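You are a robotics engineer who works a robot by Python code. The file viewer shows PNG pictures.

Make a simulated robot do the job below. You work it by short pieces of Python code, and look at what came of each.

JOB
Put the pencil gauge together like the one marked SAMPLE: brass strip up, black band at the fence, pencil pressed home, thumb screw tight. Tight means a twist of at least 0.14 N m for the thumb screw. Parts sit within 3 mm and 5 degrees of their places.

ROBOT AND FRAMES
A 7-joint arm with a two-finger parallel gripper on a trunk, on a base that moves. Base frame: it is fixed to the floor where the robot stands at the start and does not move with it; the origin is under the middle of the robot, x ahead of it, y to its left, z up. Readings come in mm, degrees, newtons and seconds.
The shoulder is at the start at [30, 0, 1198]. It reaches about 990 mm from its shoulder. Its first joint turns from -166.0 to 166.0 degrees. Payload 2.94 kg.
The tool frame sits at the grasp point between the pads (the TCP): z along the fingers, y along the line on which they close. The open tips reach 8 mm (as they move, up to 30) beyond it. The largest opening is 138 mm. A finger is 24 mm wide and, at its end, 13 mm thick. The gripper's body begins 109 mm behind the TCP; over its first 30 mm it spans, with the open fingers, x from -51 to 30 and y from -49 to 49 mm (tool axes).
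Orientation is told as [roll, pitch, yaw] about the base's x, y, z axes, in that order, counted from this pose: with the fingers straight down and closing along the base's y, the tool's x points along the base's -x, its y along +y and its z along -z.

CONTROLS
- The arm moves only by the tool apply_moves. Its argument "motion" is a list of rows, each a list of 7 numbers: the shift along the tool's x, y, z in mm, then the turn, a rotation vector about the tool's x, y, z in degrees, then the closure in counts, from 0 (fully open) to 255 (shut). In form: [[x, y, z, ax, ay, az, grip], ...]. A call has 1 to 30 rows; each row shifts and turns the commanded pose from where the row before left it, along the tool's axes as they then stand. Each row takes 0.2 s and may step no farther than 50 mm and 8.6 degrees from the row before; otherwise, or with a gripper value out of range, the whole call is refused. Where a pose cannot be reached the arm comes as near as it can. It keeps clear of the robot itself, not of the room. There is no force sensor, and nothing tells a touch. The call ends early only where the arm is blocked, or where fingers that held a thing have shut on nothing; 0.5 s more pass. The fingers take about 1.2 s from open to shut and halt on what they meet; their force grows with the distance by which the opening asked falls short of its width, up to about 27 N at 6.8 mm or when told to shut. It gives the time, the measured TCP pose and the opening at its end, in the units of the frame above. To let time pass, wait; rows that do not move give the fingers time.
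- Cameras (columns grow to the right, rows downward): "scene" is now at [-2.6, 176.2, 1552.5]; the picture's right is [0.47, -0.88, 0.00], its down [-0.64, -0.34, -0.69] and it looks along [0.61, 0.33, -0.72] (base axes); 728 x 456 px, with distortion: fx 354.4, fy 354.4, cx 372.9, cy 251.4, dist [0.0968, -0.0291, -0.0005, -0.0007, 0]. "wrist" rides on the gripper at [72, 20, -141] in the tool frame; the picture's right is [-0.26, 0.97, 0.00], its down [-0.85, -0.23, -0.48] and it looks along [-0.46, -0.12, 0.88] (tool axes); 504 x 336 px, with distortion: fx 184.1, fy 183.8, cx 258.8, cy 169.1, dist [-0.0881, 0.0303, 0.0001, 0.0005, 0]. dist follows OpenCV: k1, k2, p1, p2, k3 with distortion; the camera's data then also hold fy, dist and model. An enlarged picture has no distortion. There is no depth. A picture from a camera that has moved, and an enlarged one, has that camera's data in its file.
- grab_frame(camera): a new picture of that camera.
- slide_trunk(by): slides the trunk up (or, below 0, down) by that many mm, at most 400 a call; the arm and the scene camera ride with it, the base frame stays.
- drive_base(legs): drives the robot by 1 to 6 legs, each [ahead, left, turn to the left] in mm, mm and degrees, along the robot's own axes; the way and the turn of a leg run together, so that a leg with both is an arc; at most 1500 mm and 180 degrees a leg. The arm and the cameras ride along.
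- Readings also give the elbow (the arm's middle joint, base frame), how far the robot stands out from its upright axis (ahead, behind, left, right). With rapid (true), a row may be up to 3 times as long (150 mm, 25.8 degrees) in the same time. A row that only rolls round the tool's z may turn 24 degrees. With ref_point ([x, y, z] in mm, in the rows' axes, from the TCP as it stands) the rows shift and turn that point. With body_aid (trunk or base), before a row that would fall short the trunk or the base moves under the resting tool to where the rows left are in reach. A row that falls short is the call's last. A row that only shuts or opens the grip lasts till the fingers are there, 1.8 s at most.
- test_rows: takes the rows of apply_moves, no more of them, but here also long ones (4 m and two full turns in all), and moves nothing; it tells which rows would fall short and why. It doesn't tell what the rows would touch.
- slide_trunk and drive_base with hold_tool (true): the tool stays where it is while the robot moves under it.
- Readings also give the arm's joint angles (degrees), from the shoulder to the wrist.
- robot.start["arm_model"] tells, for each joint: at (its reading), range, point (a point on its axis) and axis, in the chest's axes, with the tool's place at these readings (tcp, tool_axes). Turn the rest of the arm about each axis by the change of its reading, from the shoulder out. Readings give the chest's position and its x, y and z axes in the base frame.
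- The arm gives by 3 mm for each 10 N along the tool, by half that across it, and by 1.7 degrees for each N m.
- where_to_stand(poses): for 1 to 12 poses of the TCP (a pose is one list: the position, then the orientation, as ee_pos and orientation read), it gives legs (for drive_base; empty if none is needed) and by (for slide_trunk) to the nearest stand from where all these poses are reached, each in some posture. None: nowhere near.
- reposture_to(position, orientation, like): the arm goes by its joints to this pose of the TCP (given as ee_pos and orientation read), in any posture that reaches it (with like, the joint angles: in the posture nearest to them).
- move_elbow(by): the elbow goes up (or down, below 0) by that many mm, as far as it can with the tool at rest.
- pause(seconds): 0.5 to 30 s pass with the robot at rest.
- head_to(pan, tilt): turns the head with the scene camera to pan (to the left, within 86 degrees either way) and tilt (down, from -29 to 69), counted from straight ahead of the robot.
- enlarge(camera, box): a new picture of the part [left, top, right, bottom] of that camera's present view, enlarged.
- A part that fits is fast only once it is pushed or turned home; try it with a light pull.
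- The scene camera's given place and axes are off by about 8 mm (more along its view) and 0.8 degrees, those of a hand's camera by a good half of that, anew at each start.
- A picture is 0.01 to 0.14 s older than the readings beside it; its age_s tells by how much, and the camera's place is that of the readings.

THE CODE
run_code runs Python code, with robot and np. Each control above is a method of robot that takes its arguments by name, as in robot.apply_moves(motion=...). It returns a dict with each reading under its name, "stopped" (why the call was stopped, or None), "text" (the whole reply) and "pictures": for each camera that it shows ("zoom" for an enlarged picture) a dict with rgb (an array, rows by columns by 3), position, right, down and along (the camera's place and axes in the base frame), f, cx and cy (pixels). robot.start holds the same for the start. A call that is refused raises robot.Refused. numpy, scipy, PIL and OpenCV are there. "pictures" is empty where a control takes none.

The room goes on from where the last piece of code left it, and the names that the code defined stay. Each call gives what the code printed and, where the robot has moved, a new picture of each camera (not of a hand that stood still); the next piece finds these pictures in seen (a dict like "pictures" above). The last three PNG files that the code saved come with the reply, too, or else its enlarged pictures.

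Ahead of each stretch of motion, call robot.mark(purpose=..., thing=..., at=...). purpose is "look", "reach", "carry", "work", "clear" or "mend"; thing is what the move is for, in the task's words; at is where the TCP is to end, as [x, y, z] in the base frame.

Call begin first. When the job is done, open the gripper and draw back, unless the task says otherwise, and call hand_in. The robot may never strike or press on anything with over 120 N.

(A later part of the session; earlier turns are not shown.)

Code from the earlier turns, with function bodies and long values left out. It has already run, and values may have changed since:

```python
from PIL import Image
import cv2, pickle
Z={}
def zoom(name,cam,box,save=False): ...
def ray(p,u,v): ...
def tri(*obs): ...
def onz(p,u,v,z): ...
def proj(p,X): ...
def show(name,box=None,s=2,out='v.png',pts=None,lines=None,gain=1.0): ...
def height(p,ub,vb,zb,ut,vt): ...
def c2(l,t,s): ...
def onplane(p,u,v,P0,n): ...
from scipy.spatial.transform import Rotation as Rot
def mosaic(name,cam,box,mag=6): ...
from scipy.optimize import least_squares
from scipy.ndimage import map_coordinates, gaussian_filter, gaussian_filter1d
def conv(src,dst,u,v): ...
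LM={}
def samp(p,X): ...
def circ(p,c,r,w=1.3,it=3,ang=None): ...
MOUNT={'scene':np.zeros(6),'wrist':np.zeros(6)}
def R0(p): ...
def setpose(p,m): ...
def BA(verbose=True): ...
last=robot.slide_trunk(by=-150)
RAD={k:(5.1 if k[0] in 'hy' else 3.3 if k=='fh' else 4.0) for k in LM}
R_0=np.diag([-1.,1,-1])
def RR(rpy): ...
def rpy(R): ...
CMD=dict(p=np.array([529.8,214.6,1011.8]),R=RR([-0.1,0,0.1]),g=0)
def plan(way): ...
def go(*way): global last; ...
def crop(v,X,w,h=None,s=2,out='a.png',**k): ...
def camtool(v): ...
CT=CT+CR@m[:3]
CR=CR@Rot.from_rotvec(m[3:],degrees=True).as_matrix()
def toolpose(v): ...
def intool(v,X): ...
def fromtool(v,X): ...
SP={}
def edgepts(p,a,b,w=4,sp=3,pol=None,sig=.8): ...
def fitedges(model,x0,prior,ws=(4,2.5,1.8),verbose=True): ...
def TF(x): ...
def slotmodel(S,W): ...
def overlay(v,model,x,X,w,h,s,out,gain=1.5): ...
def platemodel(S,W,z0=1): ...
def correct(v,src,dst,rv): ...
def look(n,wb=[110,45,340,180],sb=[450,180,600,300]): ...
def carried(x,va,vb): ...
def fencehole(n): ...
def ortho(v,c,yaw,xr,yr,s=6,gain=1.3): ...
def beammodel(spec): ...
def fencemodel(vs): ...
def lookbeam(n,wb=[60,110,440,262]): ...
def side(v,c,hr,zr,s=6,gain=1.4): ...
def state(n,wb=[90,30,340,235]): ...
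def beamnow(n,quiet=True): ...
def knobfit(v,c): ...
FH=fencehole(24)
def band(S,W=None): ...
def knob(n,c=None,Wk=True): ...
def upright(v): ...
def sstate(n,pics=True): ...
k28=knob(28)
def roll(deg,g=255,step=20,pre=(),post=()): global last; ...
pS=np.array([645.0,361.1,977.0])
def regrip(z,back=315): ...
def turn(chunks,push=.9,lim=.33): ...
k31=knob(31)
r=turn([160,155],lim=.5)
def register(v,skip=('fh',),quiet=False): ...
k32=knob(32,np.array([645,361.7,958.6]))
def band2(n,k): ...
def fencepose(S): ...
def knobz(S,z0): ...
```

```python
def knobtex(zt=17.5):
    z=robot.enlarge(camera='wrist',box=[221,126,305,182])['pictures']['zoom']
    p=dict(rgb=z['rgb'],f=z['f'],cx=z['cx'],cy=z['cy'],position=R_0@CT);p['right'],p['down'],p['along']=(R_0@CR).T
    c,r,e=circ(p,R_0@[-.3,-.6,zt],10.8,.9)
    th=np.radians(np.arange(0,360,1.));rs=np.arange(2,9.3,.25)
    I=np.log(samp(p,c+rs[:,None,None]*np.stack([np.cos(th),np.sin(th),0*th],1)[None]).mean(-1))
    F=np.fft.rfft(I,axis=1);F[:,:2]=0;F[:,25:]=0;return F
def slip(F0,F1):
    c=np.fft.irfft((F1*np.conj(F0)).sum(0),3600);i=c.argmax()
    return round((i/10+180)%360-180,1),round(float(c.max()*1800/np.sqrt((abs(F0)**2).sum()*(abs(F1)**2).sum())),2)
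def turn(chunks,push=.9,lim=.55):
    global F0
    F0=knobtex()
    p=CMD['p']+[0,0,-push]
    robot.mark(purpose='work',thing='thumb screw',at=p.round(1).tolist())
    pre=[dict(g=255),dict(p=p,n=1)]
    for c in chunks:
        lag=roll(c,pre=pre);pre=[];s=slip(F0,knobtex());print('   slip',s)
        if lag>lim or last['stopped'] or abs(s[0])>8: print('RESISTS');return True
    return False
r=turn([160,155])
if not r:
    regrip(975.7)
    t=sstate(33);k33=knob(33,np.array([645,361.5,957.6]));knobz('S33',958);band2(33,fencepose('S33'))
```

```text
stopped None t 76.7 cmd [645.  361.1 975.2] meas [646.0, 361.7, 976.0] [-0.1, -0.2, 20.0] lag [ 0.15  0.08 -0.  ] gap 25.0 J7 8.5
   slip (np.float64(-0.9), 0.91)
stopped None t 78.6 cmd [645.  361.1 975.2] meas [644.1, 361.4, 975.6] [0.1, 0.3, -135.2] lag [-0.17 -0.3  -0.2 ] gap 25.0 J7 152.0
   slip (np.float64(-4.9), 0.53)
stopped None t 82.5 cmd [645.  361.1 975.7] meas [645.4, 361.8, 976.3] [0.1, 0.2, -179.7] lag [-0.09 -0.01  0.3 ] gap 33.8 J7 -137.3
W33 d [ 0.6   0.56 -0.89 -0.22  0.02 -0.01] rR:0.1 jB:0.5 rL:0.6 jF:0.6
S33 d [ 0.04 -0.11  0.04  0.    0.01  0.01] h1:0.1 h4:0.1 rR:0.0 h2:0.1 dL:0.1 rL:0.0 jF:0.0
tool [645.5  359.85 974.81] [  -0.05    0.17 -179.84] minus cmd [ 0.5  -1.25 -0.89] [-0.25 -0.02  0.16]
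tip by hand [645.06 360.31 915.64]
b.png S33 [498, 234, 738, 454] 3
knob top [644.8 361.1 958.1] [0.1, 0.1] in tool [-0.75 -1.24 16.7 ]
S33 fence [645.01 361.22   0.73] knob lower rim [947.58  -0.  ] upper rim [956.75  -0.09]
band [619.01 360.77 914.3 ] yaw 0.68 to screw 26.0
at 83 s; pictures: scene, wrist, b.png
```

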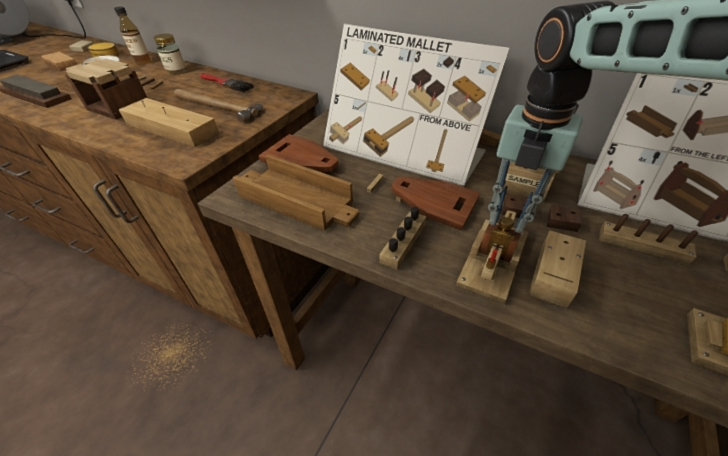

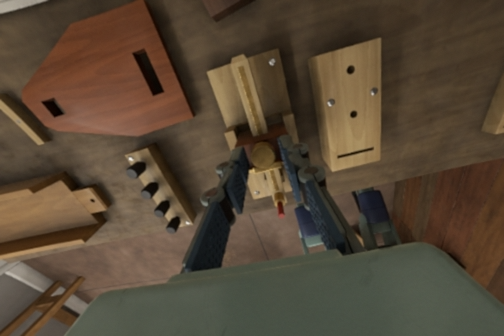

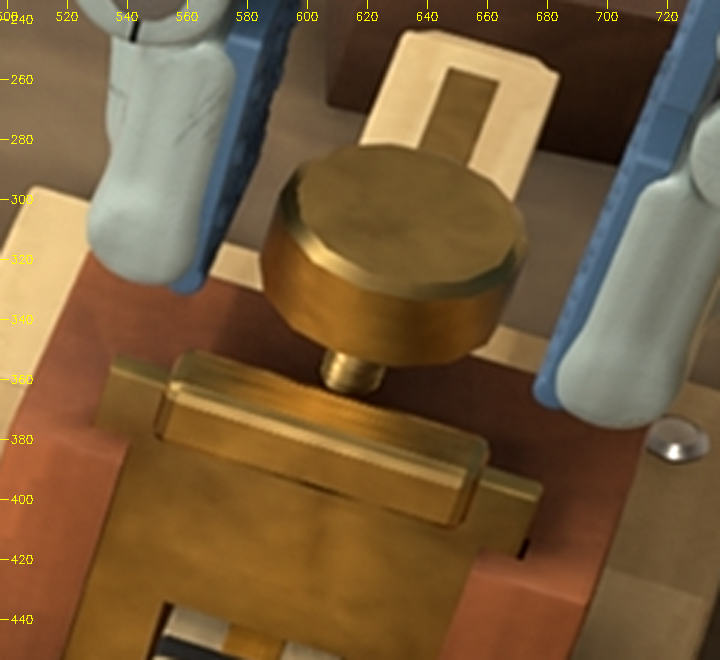

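```python
pS[:2]=[645.0,361.4]
r=turn([160,155],push=.8)
if not r:
    regrip(975.3)
t=sstate(34);k34=knob(34,np.array([645,361.5,957]));knobz('S34',957);band2(34,fencepose('S34'))
```

```text
stopped None t 85.4 cmd [645.  361.1 974.9] meas [645.7, 363.1, 975.7] [0.1, 0.3, 19.8] lag [ 0.35 -0.42 -0.2 ] gap 24.4 J7 8.6
   slip (np.float64(1.0), 0.9)
stopped None t 87.5 cmd [645.  361.1 974.9] meas [644.2, 362.4, 974.9] [0.1, -0.2, -135.0] lag [-0.17  0.2  -0.  ] gap 24.4 J7 152.1
   slip (np.float64(-0.7), 0.36)
stopped None t 91.4 cmd [645.  361.4 975.3] meas [644.9, 362.8, 975.7] [0.1, 0.2, 180.0] lag [-0.09 -0.01 -0.  ] gap 34.4 J7 -136.9
W34 d [-0.62  0.64  0.54 -0.19  0.04 -0.12] rR:0.1 jB:0.3 rL:0.6 jF:0.3
S34 d [ 0.08 -0.08  0.05  0.    0.01  0.01] h1:0.1 h4:0.1 rR:0.0 h2:0.1 dL:0.1 rL:0.1 jF:0.0
tool [645.3  361.21 975.02] [ -0.03   0.14 179.96] minus cmd [ 0.3  -0.19 -0.28] [ -0.22  -0.06 359.96]
tip by hand [644.82 361.65 915.86]
b.png S34 [497, 235, 737, 455] 3
knob top [644.5 361.1 957.5] [0.0, 0.0] in tool [-0.84  0.12 17.52]
S34 fence [644.97 361.27   0.88] knob lower rim [946.84  -0.01] upper rim [956.02  -0.15]
band [619.09 360.83 914.3 ] yaw 0.6 to screw 25.88
at 91 s; pictures: scene, wrist, b.png
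```

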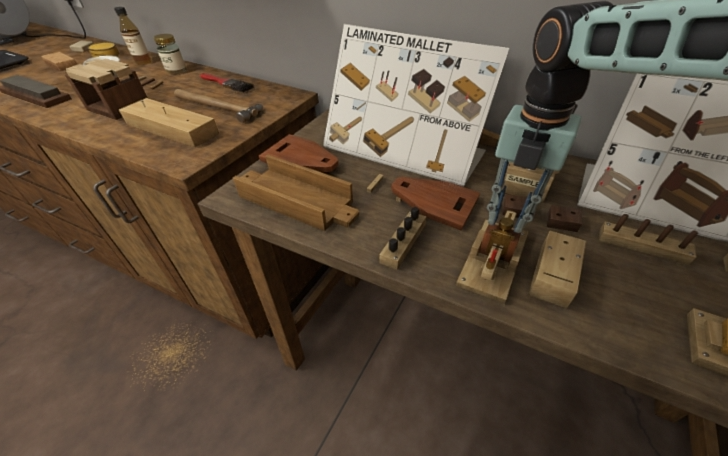

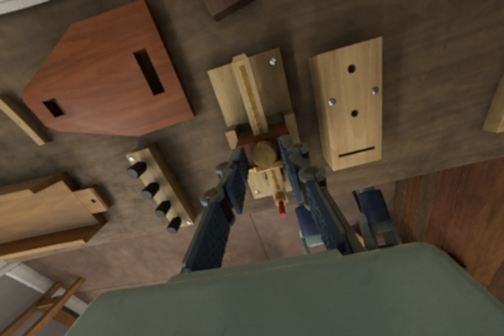

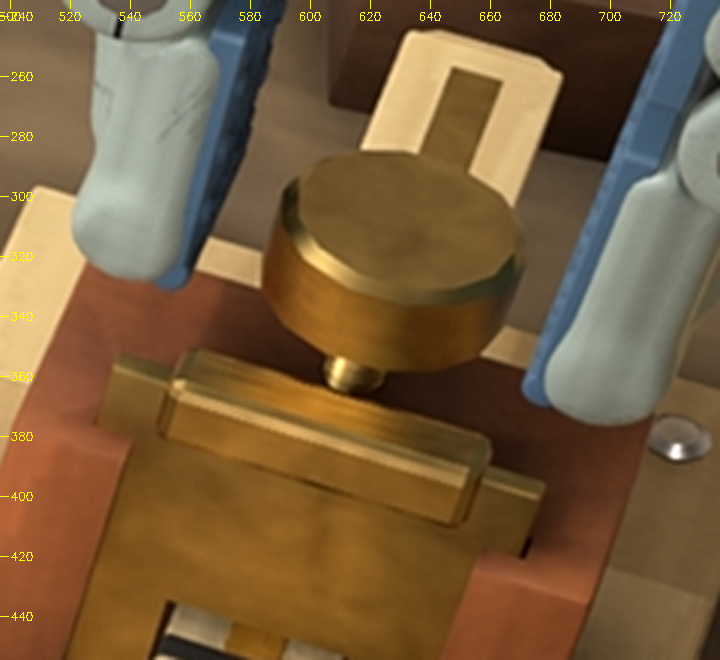

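```python
r=turn([105,105,105],push=.8)
if not r:
    regrip(974.8)
t=sstate(35);k35=knob(35,np.array([645,361.5,956.3]));knobz('S35',956.3);band2(35,fencepose('S35'))
```

```text
stopped None t 93.9 cmd [645.  361.4 974.5] meas [644.9, 360.9, 976.0] [0.0, 0.1, 74.6] lag [ 0.24  0.04 -0.4 ] gap 24.8 J7 -41.2
   slip (np.float64(0.3), 0.36)
stopped None t 95.6 cmd [645.  361.4 974.5] meas [644.7, 361.4, 975.8] [0.1, -0.2, -30.2] lag [ 0.17 -0.07 -0.2 ] gap 24.8 J7 54.6
   slip (np.float64(0.4), 0.61)
stopped None t 97.1 cmd [645.  361.4 974.5] meas [646.0, 363.7, 976.3] [-0.1, 0.3, -135.3] lag [-0.37 -0.3  -0.3 ] gap 24.8 J7 151.7
   slip (np.float64(1.9), 0.66)
stopped None t 101.0 cmd [645.  361.4 974.8] meas [646.3, 363.9, 976.1] [0.1, 0.2, -179.7] lag [-0.09 -0.01  0.3 ] gap 33.7 J7 -137.2
W35 d [ 0.69 -0.1   0.06 -0.18  0.05 -0.1 ] rR:0.1 jB:0.3 rL:0.4 jF:0.4
S35 d [ 0.06 -0.08 -0.03  0.01  0.    0.02] h1:0.0 h4:0.0 rR:0.0 h2:0.1 dL:0.1 rL:0.1 jF:0.0
tool [645.63 360.65 974.35] [   0.13    0.06 -179.81] minus cmd [ 0.63 -0.75 -0.45] [-0.07 -0.14  0.19]
tip by hand [645.07 360.92 915.19]
b.png S35 [497, 235, 737, 455] 3
knob top [644.7 361.2 956.6] [0.0, 0.0] in tool [-0.95 -0.6  17.75]
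S35 fence [645.35 361.16   0.44] knob lower rim [945.77   0.11] upper rim [955.02   0.11]
band [619.21 362.19 914.3 ] yaw 0.13 to screw 26.13
at 101 s; pictures: scene, wrist, b.png
```

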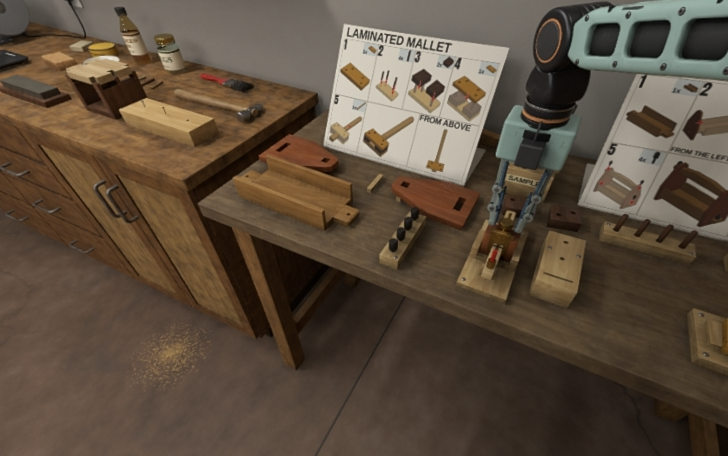

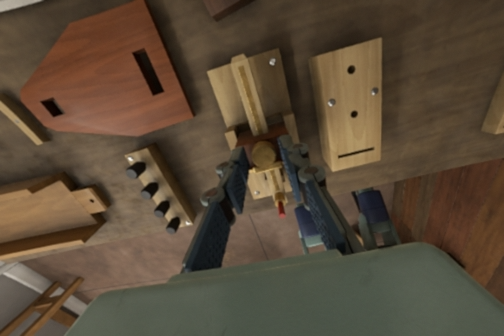

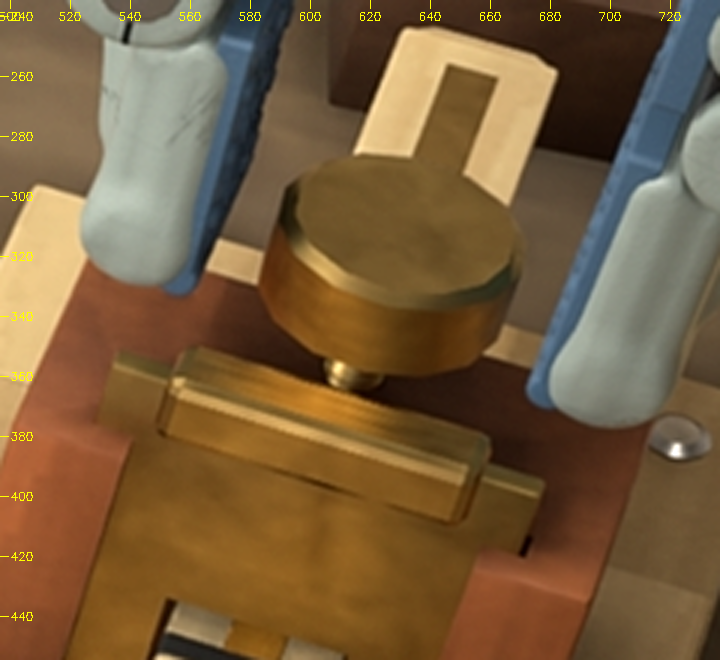

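```python
r=turn([45]*7,push=.6,lim=.45)
t=sstate(36);knobz('S36',955.6);band2(36,fencepose('S36'))
```

```text
stopped None t 102.9 cmd [645.  361.4 974.2] meas [646.0, 363.7, 975.8] [0.0, 0.2, 134.7] lag [ 0.    0.07 -0.3 ] gap 24.2 J7 -96.4
   slip (np.float64(-0.8), 0.76)
stopped None t 104.0 cmd [645.  361.4 974.2] meas [645.6, 362.8, 974.5] [0.0, 0.1, 89.6] lag [ 0.2   0.09 -0.4 ] gap 24.2 J7 -55.7
   slip (np.float64(1.0), 0.78)
stopped None t 104.9 cmd [645.  361.4 974.2] meas [645.2, 363.0, 974.3] [0.2, 0.0, 44.7] lag [ 0.47 -0.   -0.3 ] gap 24.1 J7 -14.2
   slip (np.float64(2.1), 0.89)
stopped None t 105.8 cmd [645.  361.4 974.2] meas [645.1, 362.9, 974.2] [0.1, -0.2, 0.0] lag [ 0.29  0.01 -0.  ] gap 24.3 J7 26.7
   slip (np.float64(1.2), 0.86)
stopped None t 106.8 cmd [645.  361.4 974.2] meas [645.5, 364.2, 974.9] [0.0, -0.3, -44.7] lag [0.   0.03 0.3 ] gap 24.3 J7 68.0
   slip (np.float64(-0.6), 0.73)
stopped None t 107.8 cmd [645.  361.4 974.2] meas [645.3, 364.6, 975.1] [0.3, 0.0, -89.8] lag [ 0.11 -0.19  0.2 ] gap 25.3 J7 109.5
   slip (np.float64(-104.3), 0.52)
RESISTS
W36 d [-0.48  0.82  0.19 -0.19  0.09 -0.23] h1:0.2 h4:0.2 rR:0.8 h2:0.1 dL:0.6 jB:0.3 h3:0.2 jF:0.1
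S36 d [ 0.08 -0.26  0.05 -0.    0.    0.02] h1:0.1 rR:0.1 h2:0.1 dL:0.2 rL:0.1 h3:0.1 jF:0.1
tool [644.77 361.86 974.07] [  0.27  -0.06 -89.64] minus cmd [-0.23  0.46 -0.13] [0.08 0.13 0.36]
tip by hand [644.65 361.17 914.9 ]
b.png S36 [497, 237, 737, 457] 3
S36 fence [644.89 362.13   0.41] knob lower rim [944.95   0.97] upper rim [953.53   0.07]
band [619.01 361.87 914.3 ] yaw 0.49 to screw 25.88
at 108 s; pictures: scene, wrist, b.png
```

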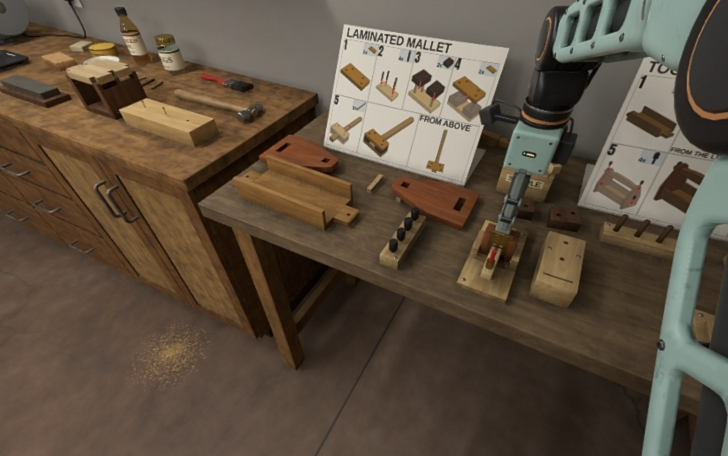

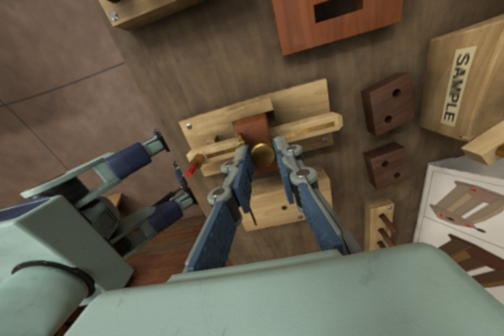

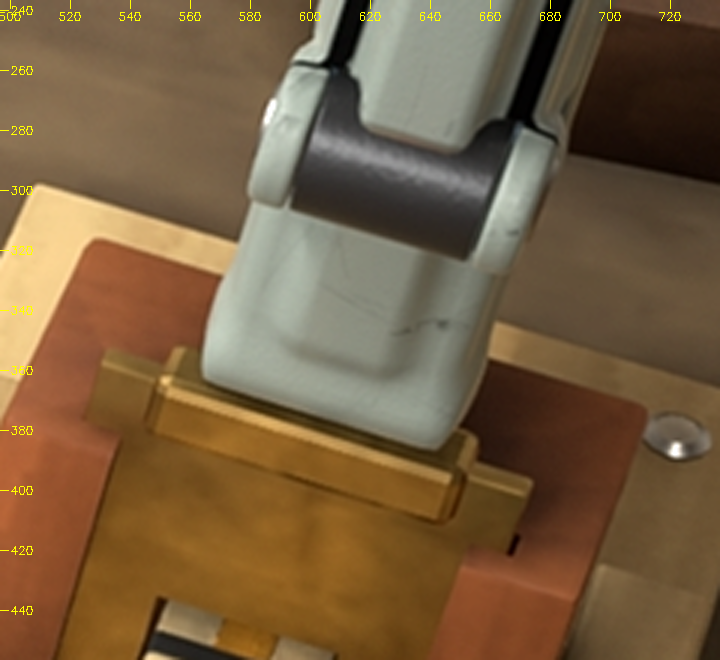

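```python
def knobim(v,z=955.6):
    P,R=toolpose(v);c=fromtool(v,[-.3,-.6,P[2]-z]);c=circ(Z[v],c,10.8,.9)[0]
    im=ortho(v,c,rpy(R)[2],(-16,16),(-16,16),s=12,gain=1).astype(float)
    m=im[150:230,150:230].mean();a=np.clip(im*140/m,0,255)
    g=np.log(im.mean(-1)+5);h=gaussian_filter(g,3)-gaussian_filter(g,22);h=np.clip(128+h*2500,0,255)
    return np.vstack([a,np.repeat(h[...,None],3,2)]).astype(np.uint8)
Image.fromarray(np.hstack([knobim('W35',956.3),knobim('W36')])).save('a.png')
```

```text
at 108 s; pictures: a.png
```

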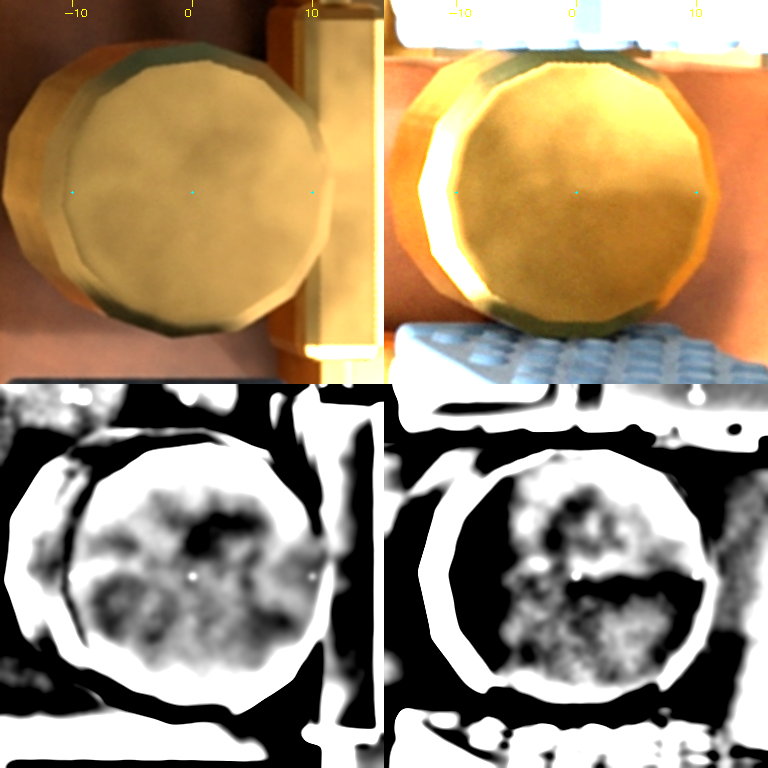

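```python
robot.mark(purpose='work',thing='thumb screw',at=CMD['p'].round(1).tolist())
roll(30,step=10)
look(37,wb=[90,30,440,258],sb=[400,170,630,330])
def knobw(v,z=955.6):
    P,R=toolpose(v);c=circ(Z[v],[644.9,361.5,z],10.8,1.1)[0]
    im=ortho(v,c,0,(-15,15),(-15,15),s=11,gain=1).astype(float)
    m=im[125:205,125:205].mean();return np.clip((im*140/m-50)*1.5,0,255).astype(np.uint8)
Image.fromarray(np.hstack([knobw('W35',956.3),knobw('W36'),knobw('W37')])).save('a.png')
```

```text
stopped None t 108.7 cmd [645.  361.4 974.2] meas [644.3, 362.3, 975.2] [0.2, -0.1, -119.7] lag [-0.06  0.03  0.3 ] gap 25.3 J7 137.0
W37 d [-0.46  1.95  0.22  0.03  0.15 -0.19] h1:0.2 rR:0.7 h2:0.2 pF:0.3 jB:0.3 rL:0.8 h3:0.1 jF:0.1 mBL:0.1
S37 d [ 0.06 -0.08 -0.05  0.01  0.01  0.02] h1:0.0 rR:0.1 h2:0.0 dL:0.1 rL:0.2 jF:0.1
tool [644.42 360.34 973.46] [   0.12   -0.07 -119.57] minus cmd [-0.58 -1.06 -0.74] [-0.14 -0.    0.43]
at 109 s; pictures: scene, wrist, a.png
```

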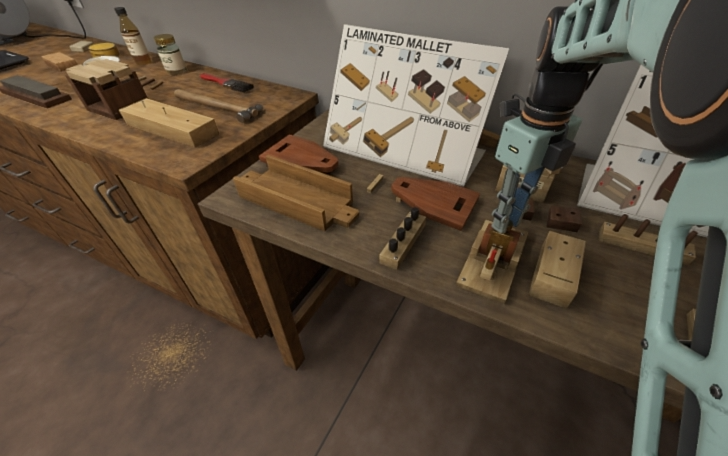

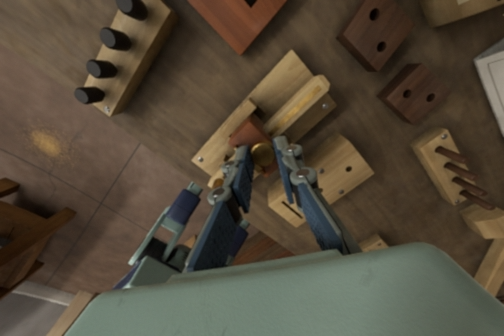

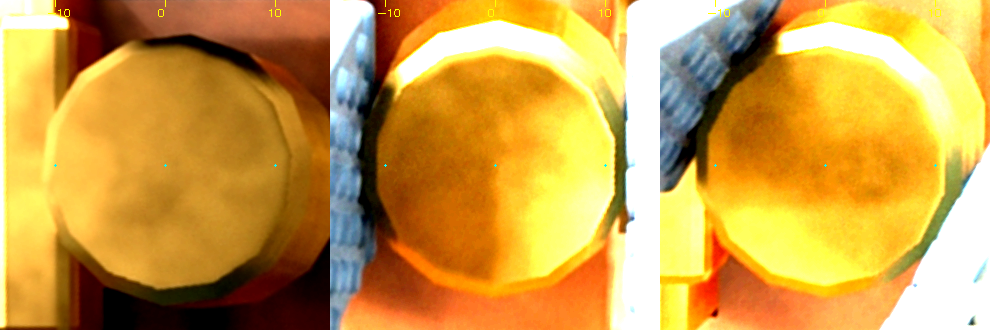

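```python
robot.mark(purpose='clear',thing='thumb screw',at=CMD['p'].round(1).tolist())
go(dict(g=188))
look(38,wb=[90,30,440,258],sb=[400,170,630,330])
def relyaw(va,vb):
    a=cv2.cvtColor(Z[va]['rgb'],cv2.COLOR_RGB2GRAY);b=cv2.cvtColor(Z[vb]['rgb'],cv2.COLOR_RGB2GRAY)
    ks=['h1','h2','h3','h4','rR','rL','jB','jF','pF'];q=proj(va,[LM[k] for k in ks]).astype(np.float32)
    q2,st,_=cv2.calcOpticalFlowPyrLK(a,b,q[:,None],None,winSize=(61,61));p=dict(Z[va]);m0=p['m'].copy()
    def f(m): setpose(p,m);return np.r_[(proj(p,[LM[k] for k in ks])-q2[:,0]).ravel()/.15,(m-m0)/[2,2,2,.5,.5,.5]]
    s=least_squares(f,m0,loss='soft_l1');f(s.x);Z['tmp']=p
    return Rot.from_matrix(toolpose(va)[1].T@toolpose('tmp')[1]).as_rotvec(degrees=True),np.abs(s.fun).max()*.15
print('spring back',relyaw('W37','W38'))
print(fencepose('S37'),fencepose('S38'))
Image.fromarray(np.hstack([knobw('W35',956.3),knobw('W37'),knobw('W38')])).save('a.png')
```

```text
stopped None | t 109.2 cmd [645.  361.4 974.2] [   0.27   -0.07 -120.  ] meas [643.8, 361.9, 974.8] [0.2, -0.1, -120.3] gap 35.4 J [-26.9, 30.5, -9.3, 81.3, 4.8, 68.6, 137.5] chest [100.8, 168.6, 1047.8]
W38 d [ 0.73  0.43 -0.42 -0.02  0.12 -0.06] h1:0.1 rR:0.8 h2:0.1 pF:0.1 jB:0.1 h3:0.1 jF:0.1 mBL:0.1
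S38 d [ 0.1  -0.13 -0.03  0.    0.01  0.01] h1:0.0 rR:0.0 h2:0.1 dL:0.1 rL:0.1 jF:0.1
tool [643.88 359.94 973.09] [   0.11   -0.14 -120.24] minus cmd [-1.12 -1.46 -1.11] [-0.16 -0.07 -0.24]
spring back (array([-0.  , -0.03,  0.67]), np.float64(50.0744790218655))
[644.57 361.55  -0.22] [644.53 361.65  -0.23]
at 109 s; pictures: scene, wrist, a.png
```

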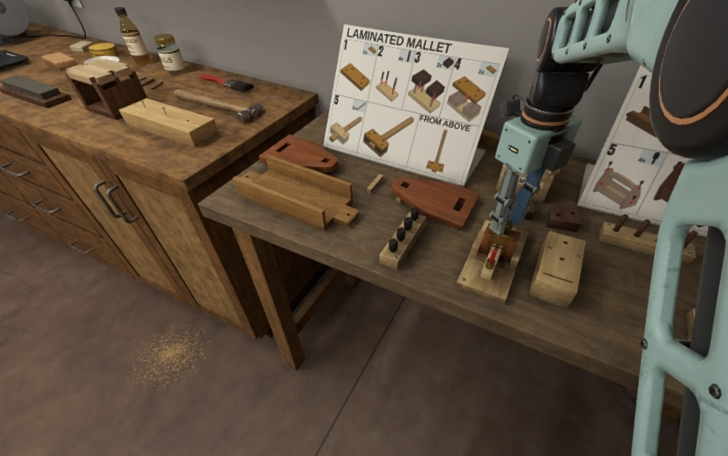

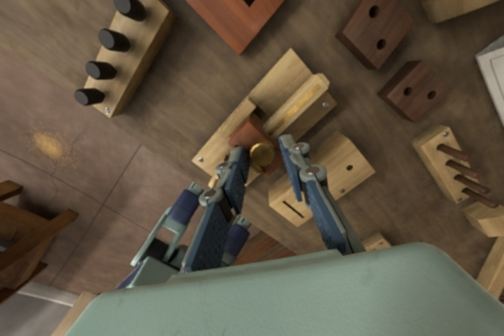

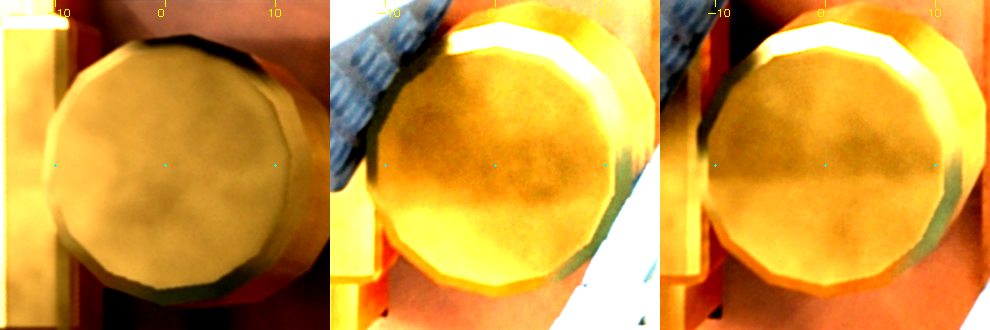

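```python
p0=CMD['p'].copy();tgt=np.array([615,290,1110.])
robot.mark(purpose='clear',thing='pencil gauge',at=tgt.tolist())
go(dict(p=p0+[0,0,25]),dict(p=p0+[-3,-5,60]),dict(p=tgt,o=[0,0,-96],n=3))
mosaic('W39','wrist',[90,30,440,258]);register('W39')
mosaic('S39','scene',[370,110,640,335]);register('S39')
k39=knob(39,np.array([644.6,361.6,955.7]));knobz('S39',955.7);band2(39,fencepose('S39'))
print('pencil top',onz('S39',*proj('S39',[563.5,362,953.5])[0],953.5))
crop('S39',[610,361.5,920],380,420,s=2,out='a.png',gain=1.6)
crop('S39',[900,360,970],380,380,s=2,out='b.png',gain=1.6)
crop('W39',[635,361.5,920],700,600,s=1.1,out='c.png',gain=1.2)
```

```text
stopped None | t 110.9 cmd [ 615.  290. 1110.] [  0.   0. -96.] meas [615.3, 289.2, 1115.6] [0.2, 0.3, -96.0] gap 35.4 J [-19.3, 18.8, -7.6, 75.4, 2.7, 85.8, 108.0] chest [101.1, 168.7, 1047.8]
W39 d [ 1.44  1.02  1.02 -0.03  0.08 -0.02] h1:0.1 mFR:0.2 rR:0.1 h2:0.1 dL:0.2 jB:0.2 rL:0.6 mFL:0.3 h3:0.1 jF:0.2 dR:0.5
S39 d [ 0.02 -0.11 -0.19 -0.01  0.02 -0.01] h1:0.1 h4:0.1 rR:0.1 h2:0.0 pF:0.1 dL:0.2 rL:0.1 h3:0.1 jF:0.1
knob top [644.7 361.6 955.6] [0.1, 0.1] in tool [ 75.49  21.23 160.07]
S39 fence [644.74 361.67  -0.05] knob lower rim [945.35   0.04] upper rim [954.56  -0.08]
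band [618.69 361.57 914.3 ] yaw 0.52 to screw 26.05
pencil top [563.5 362.  953.5]
a.png S39 [561, 604, 941, 1024] 2
b.png S39 [794, 50, 1174, 430] 2
c.png W39 [726, 0, 1426, 596] 1.1
at 111 s; pictures: scene, wrist, a.png, b.png, c.png
```

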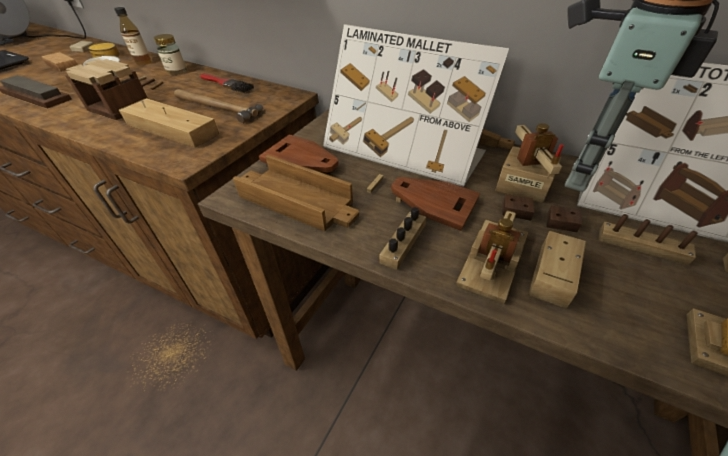

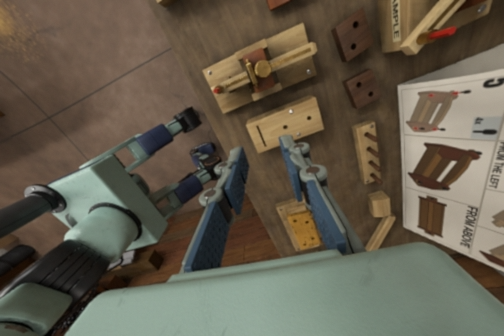

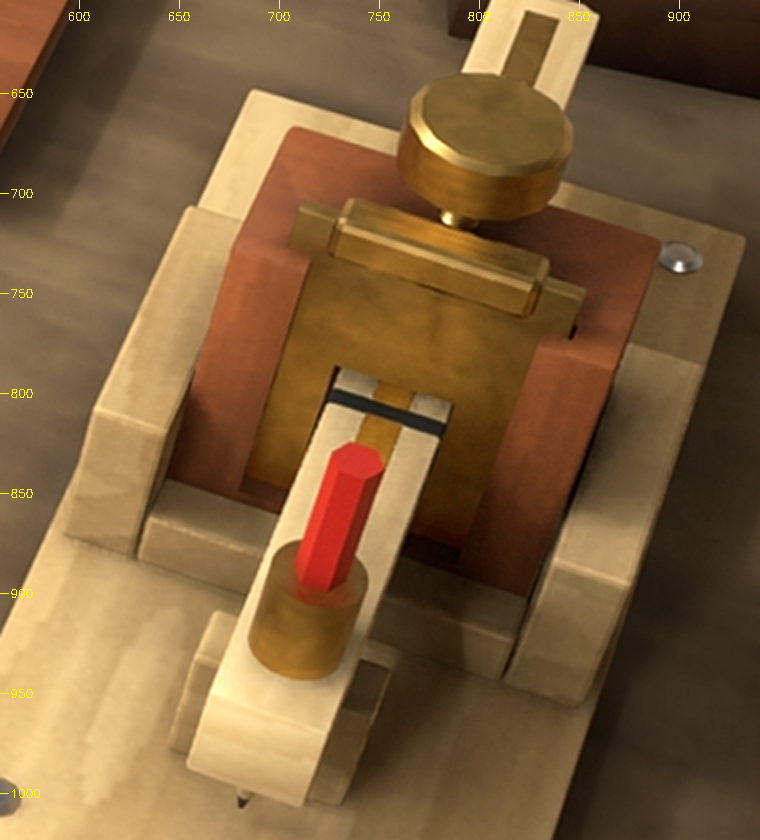

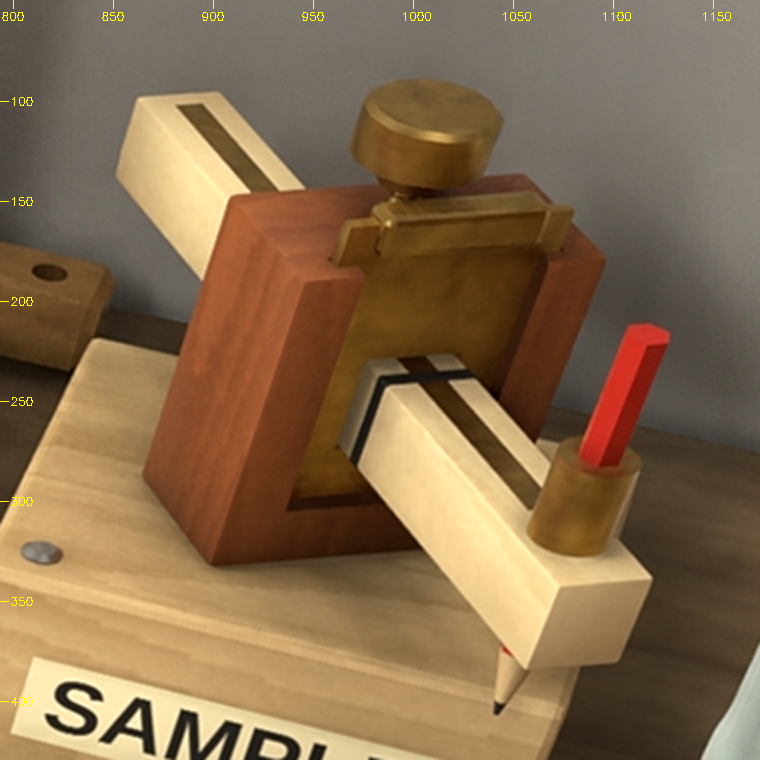

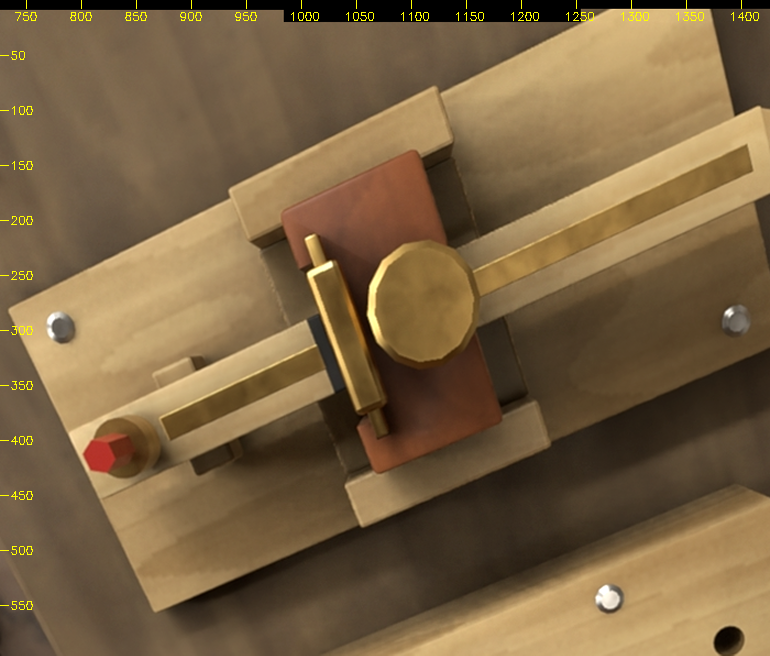

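```python
X,e=tri(('S39',*c2(561,604,2)(357,461)),('W39',*c2(726,0,1.1)(101,455)));print(X,e,'above beam',X[2]-914.2,'sample',SP['pen'][2]-972.0)
print({k:np.round(circ(Z['S39'],LM[k],RAD[k],.8)[0]-LM[k],1).tolist() for k in ('h1','h4','sF','pF','dL')})
```

```text
[563.8 361.  953.3] [0.1, 0.1] above beam 39.09999999999991 sample 39.200000000000045
{'h1': [-0.0, 0.1, 0.0], 'h4': [-0.1, 0.0, 0.0], 'sF': [-0.1, 0.1, 0.0], 'pF': [0.1, 0.0, 0.0], 'dL': [0.1, -0.0, 0.0]}
at 111 s; pictures: none, as the robot has not moved
```

Request:
hand_in()

```text
Handed in.
```

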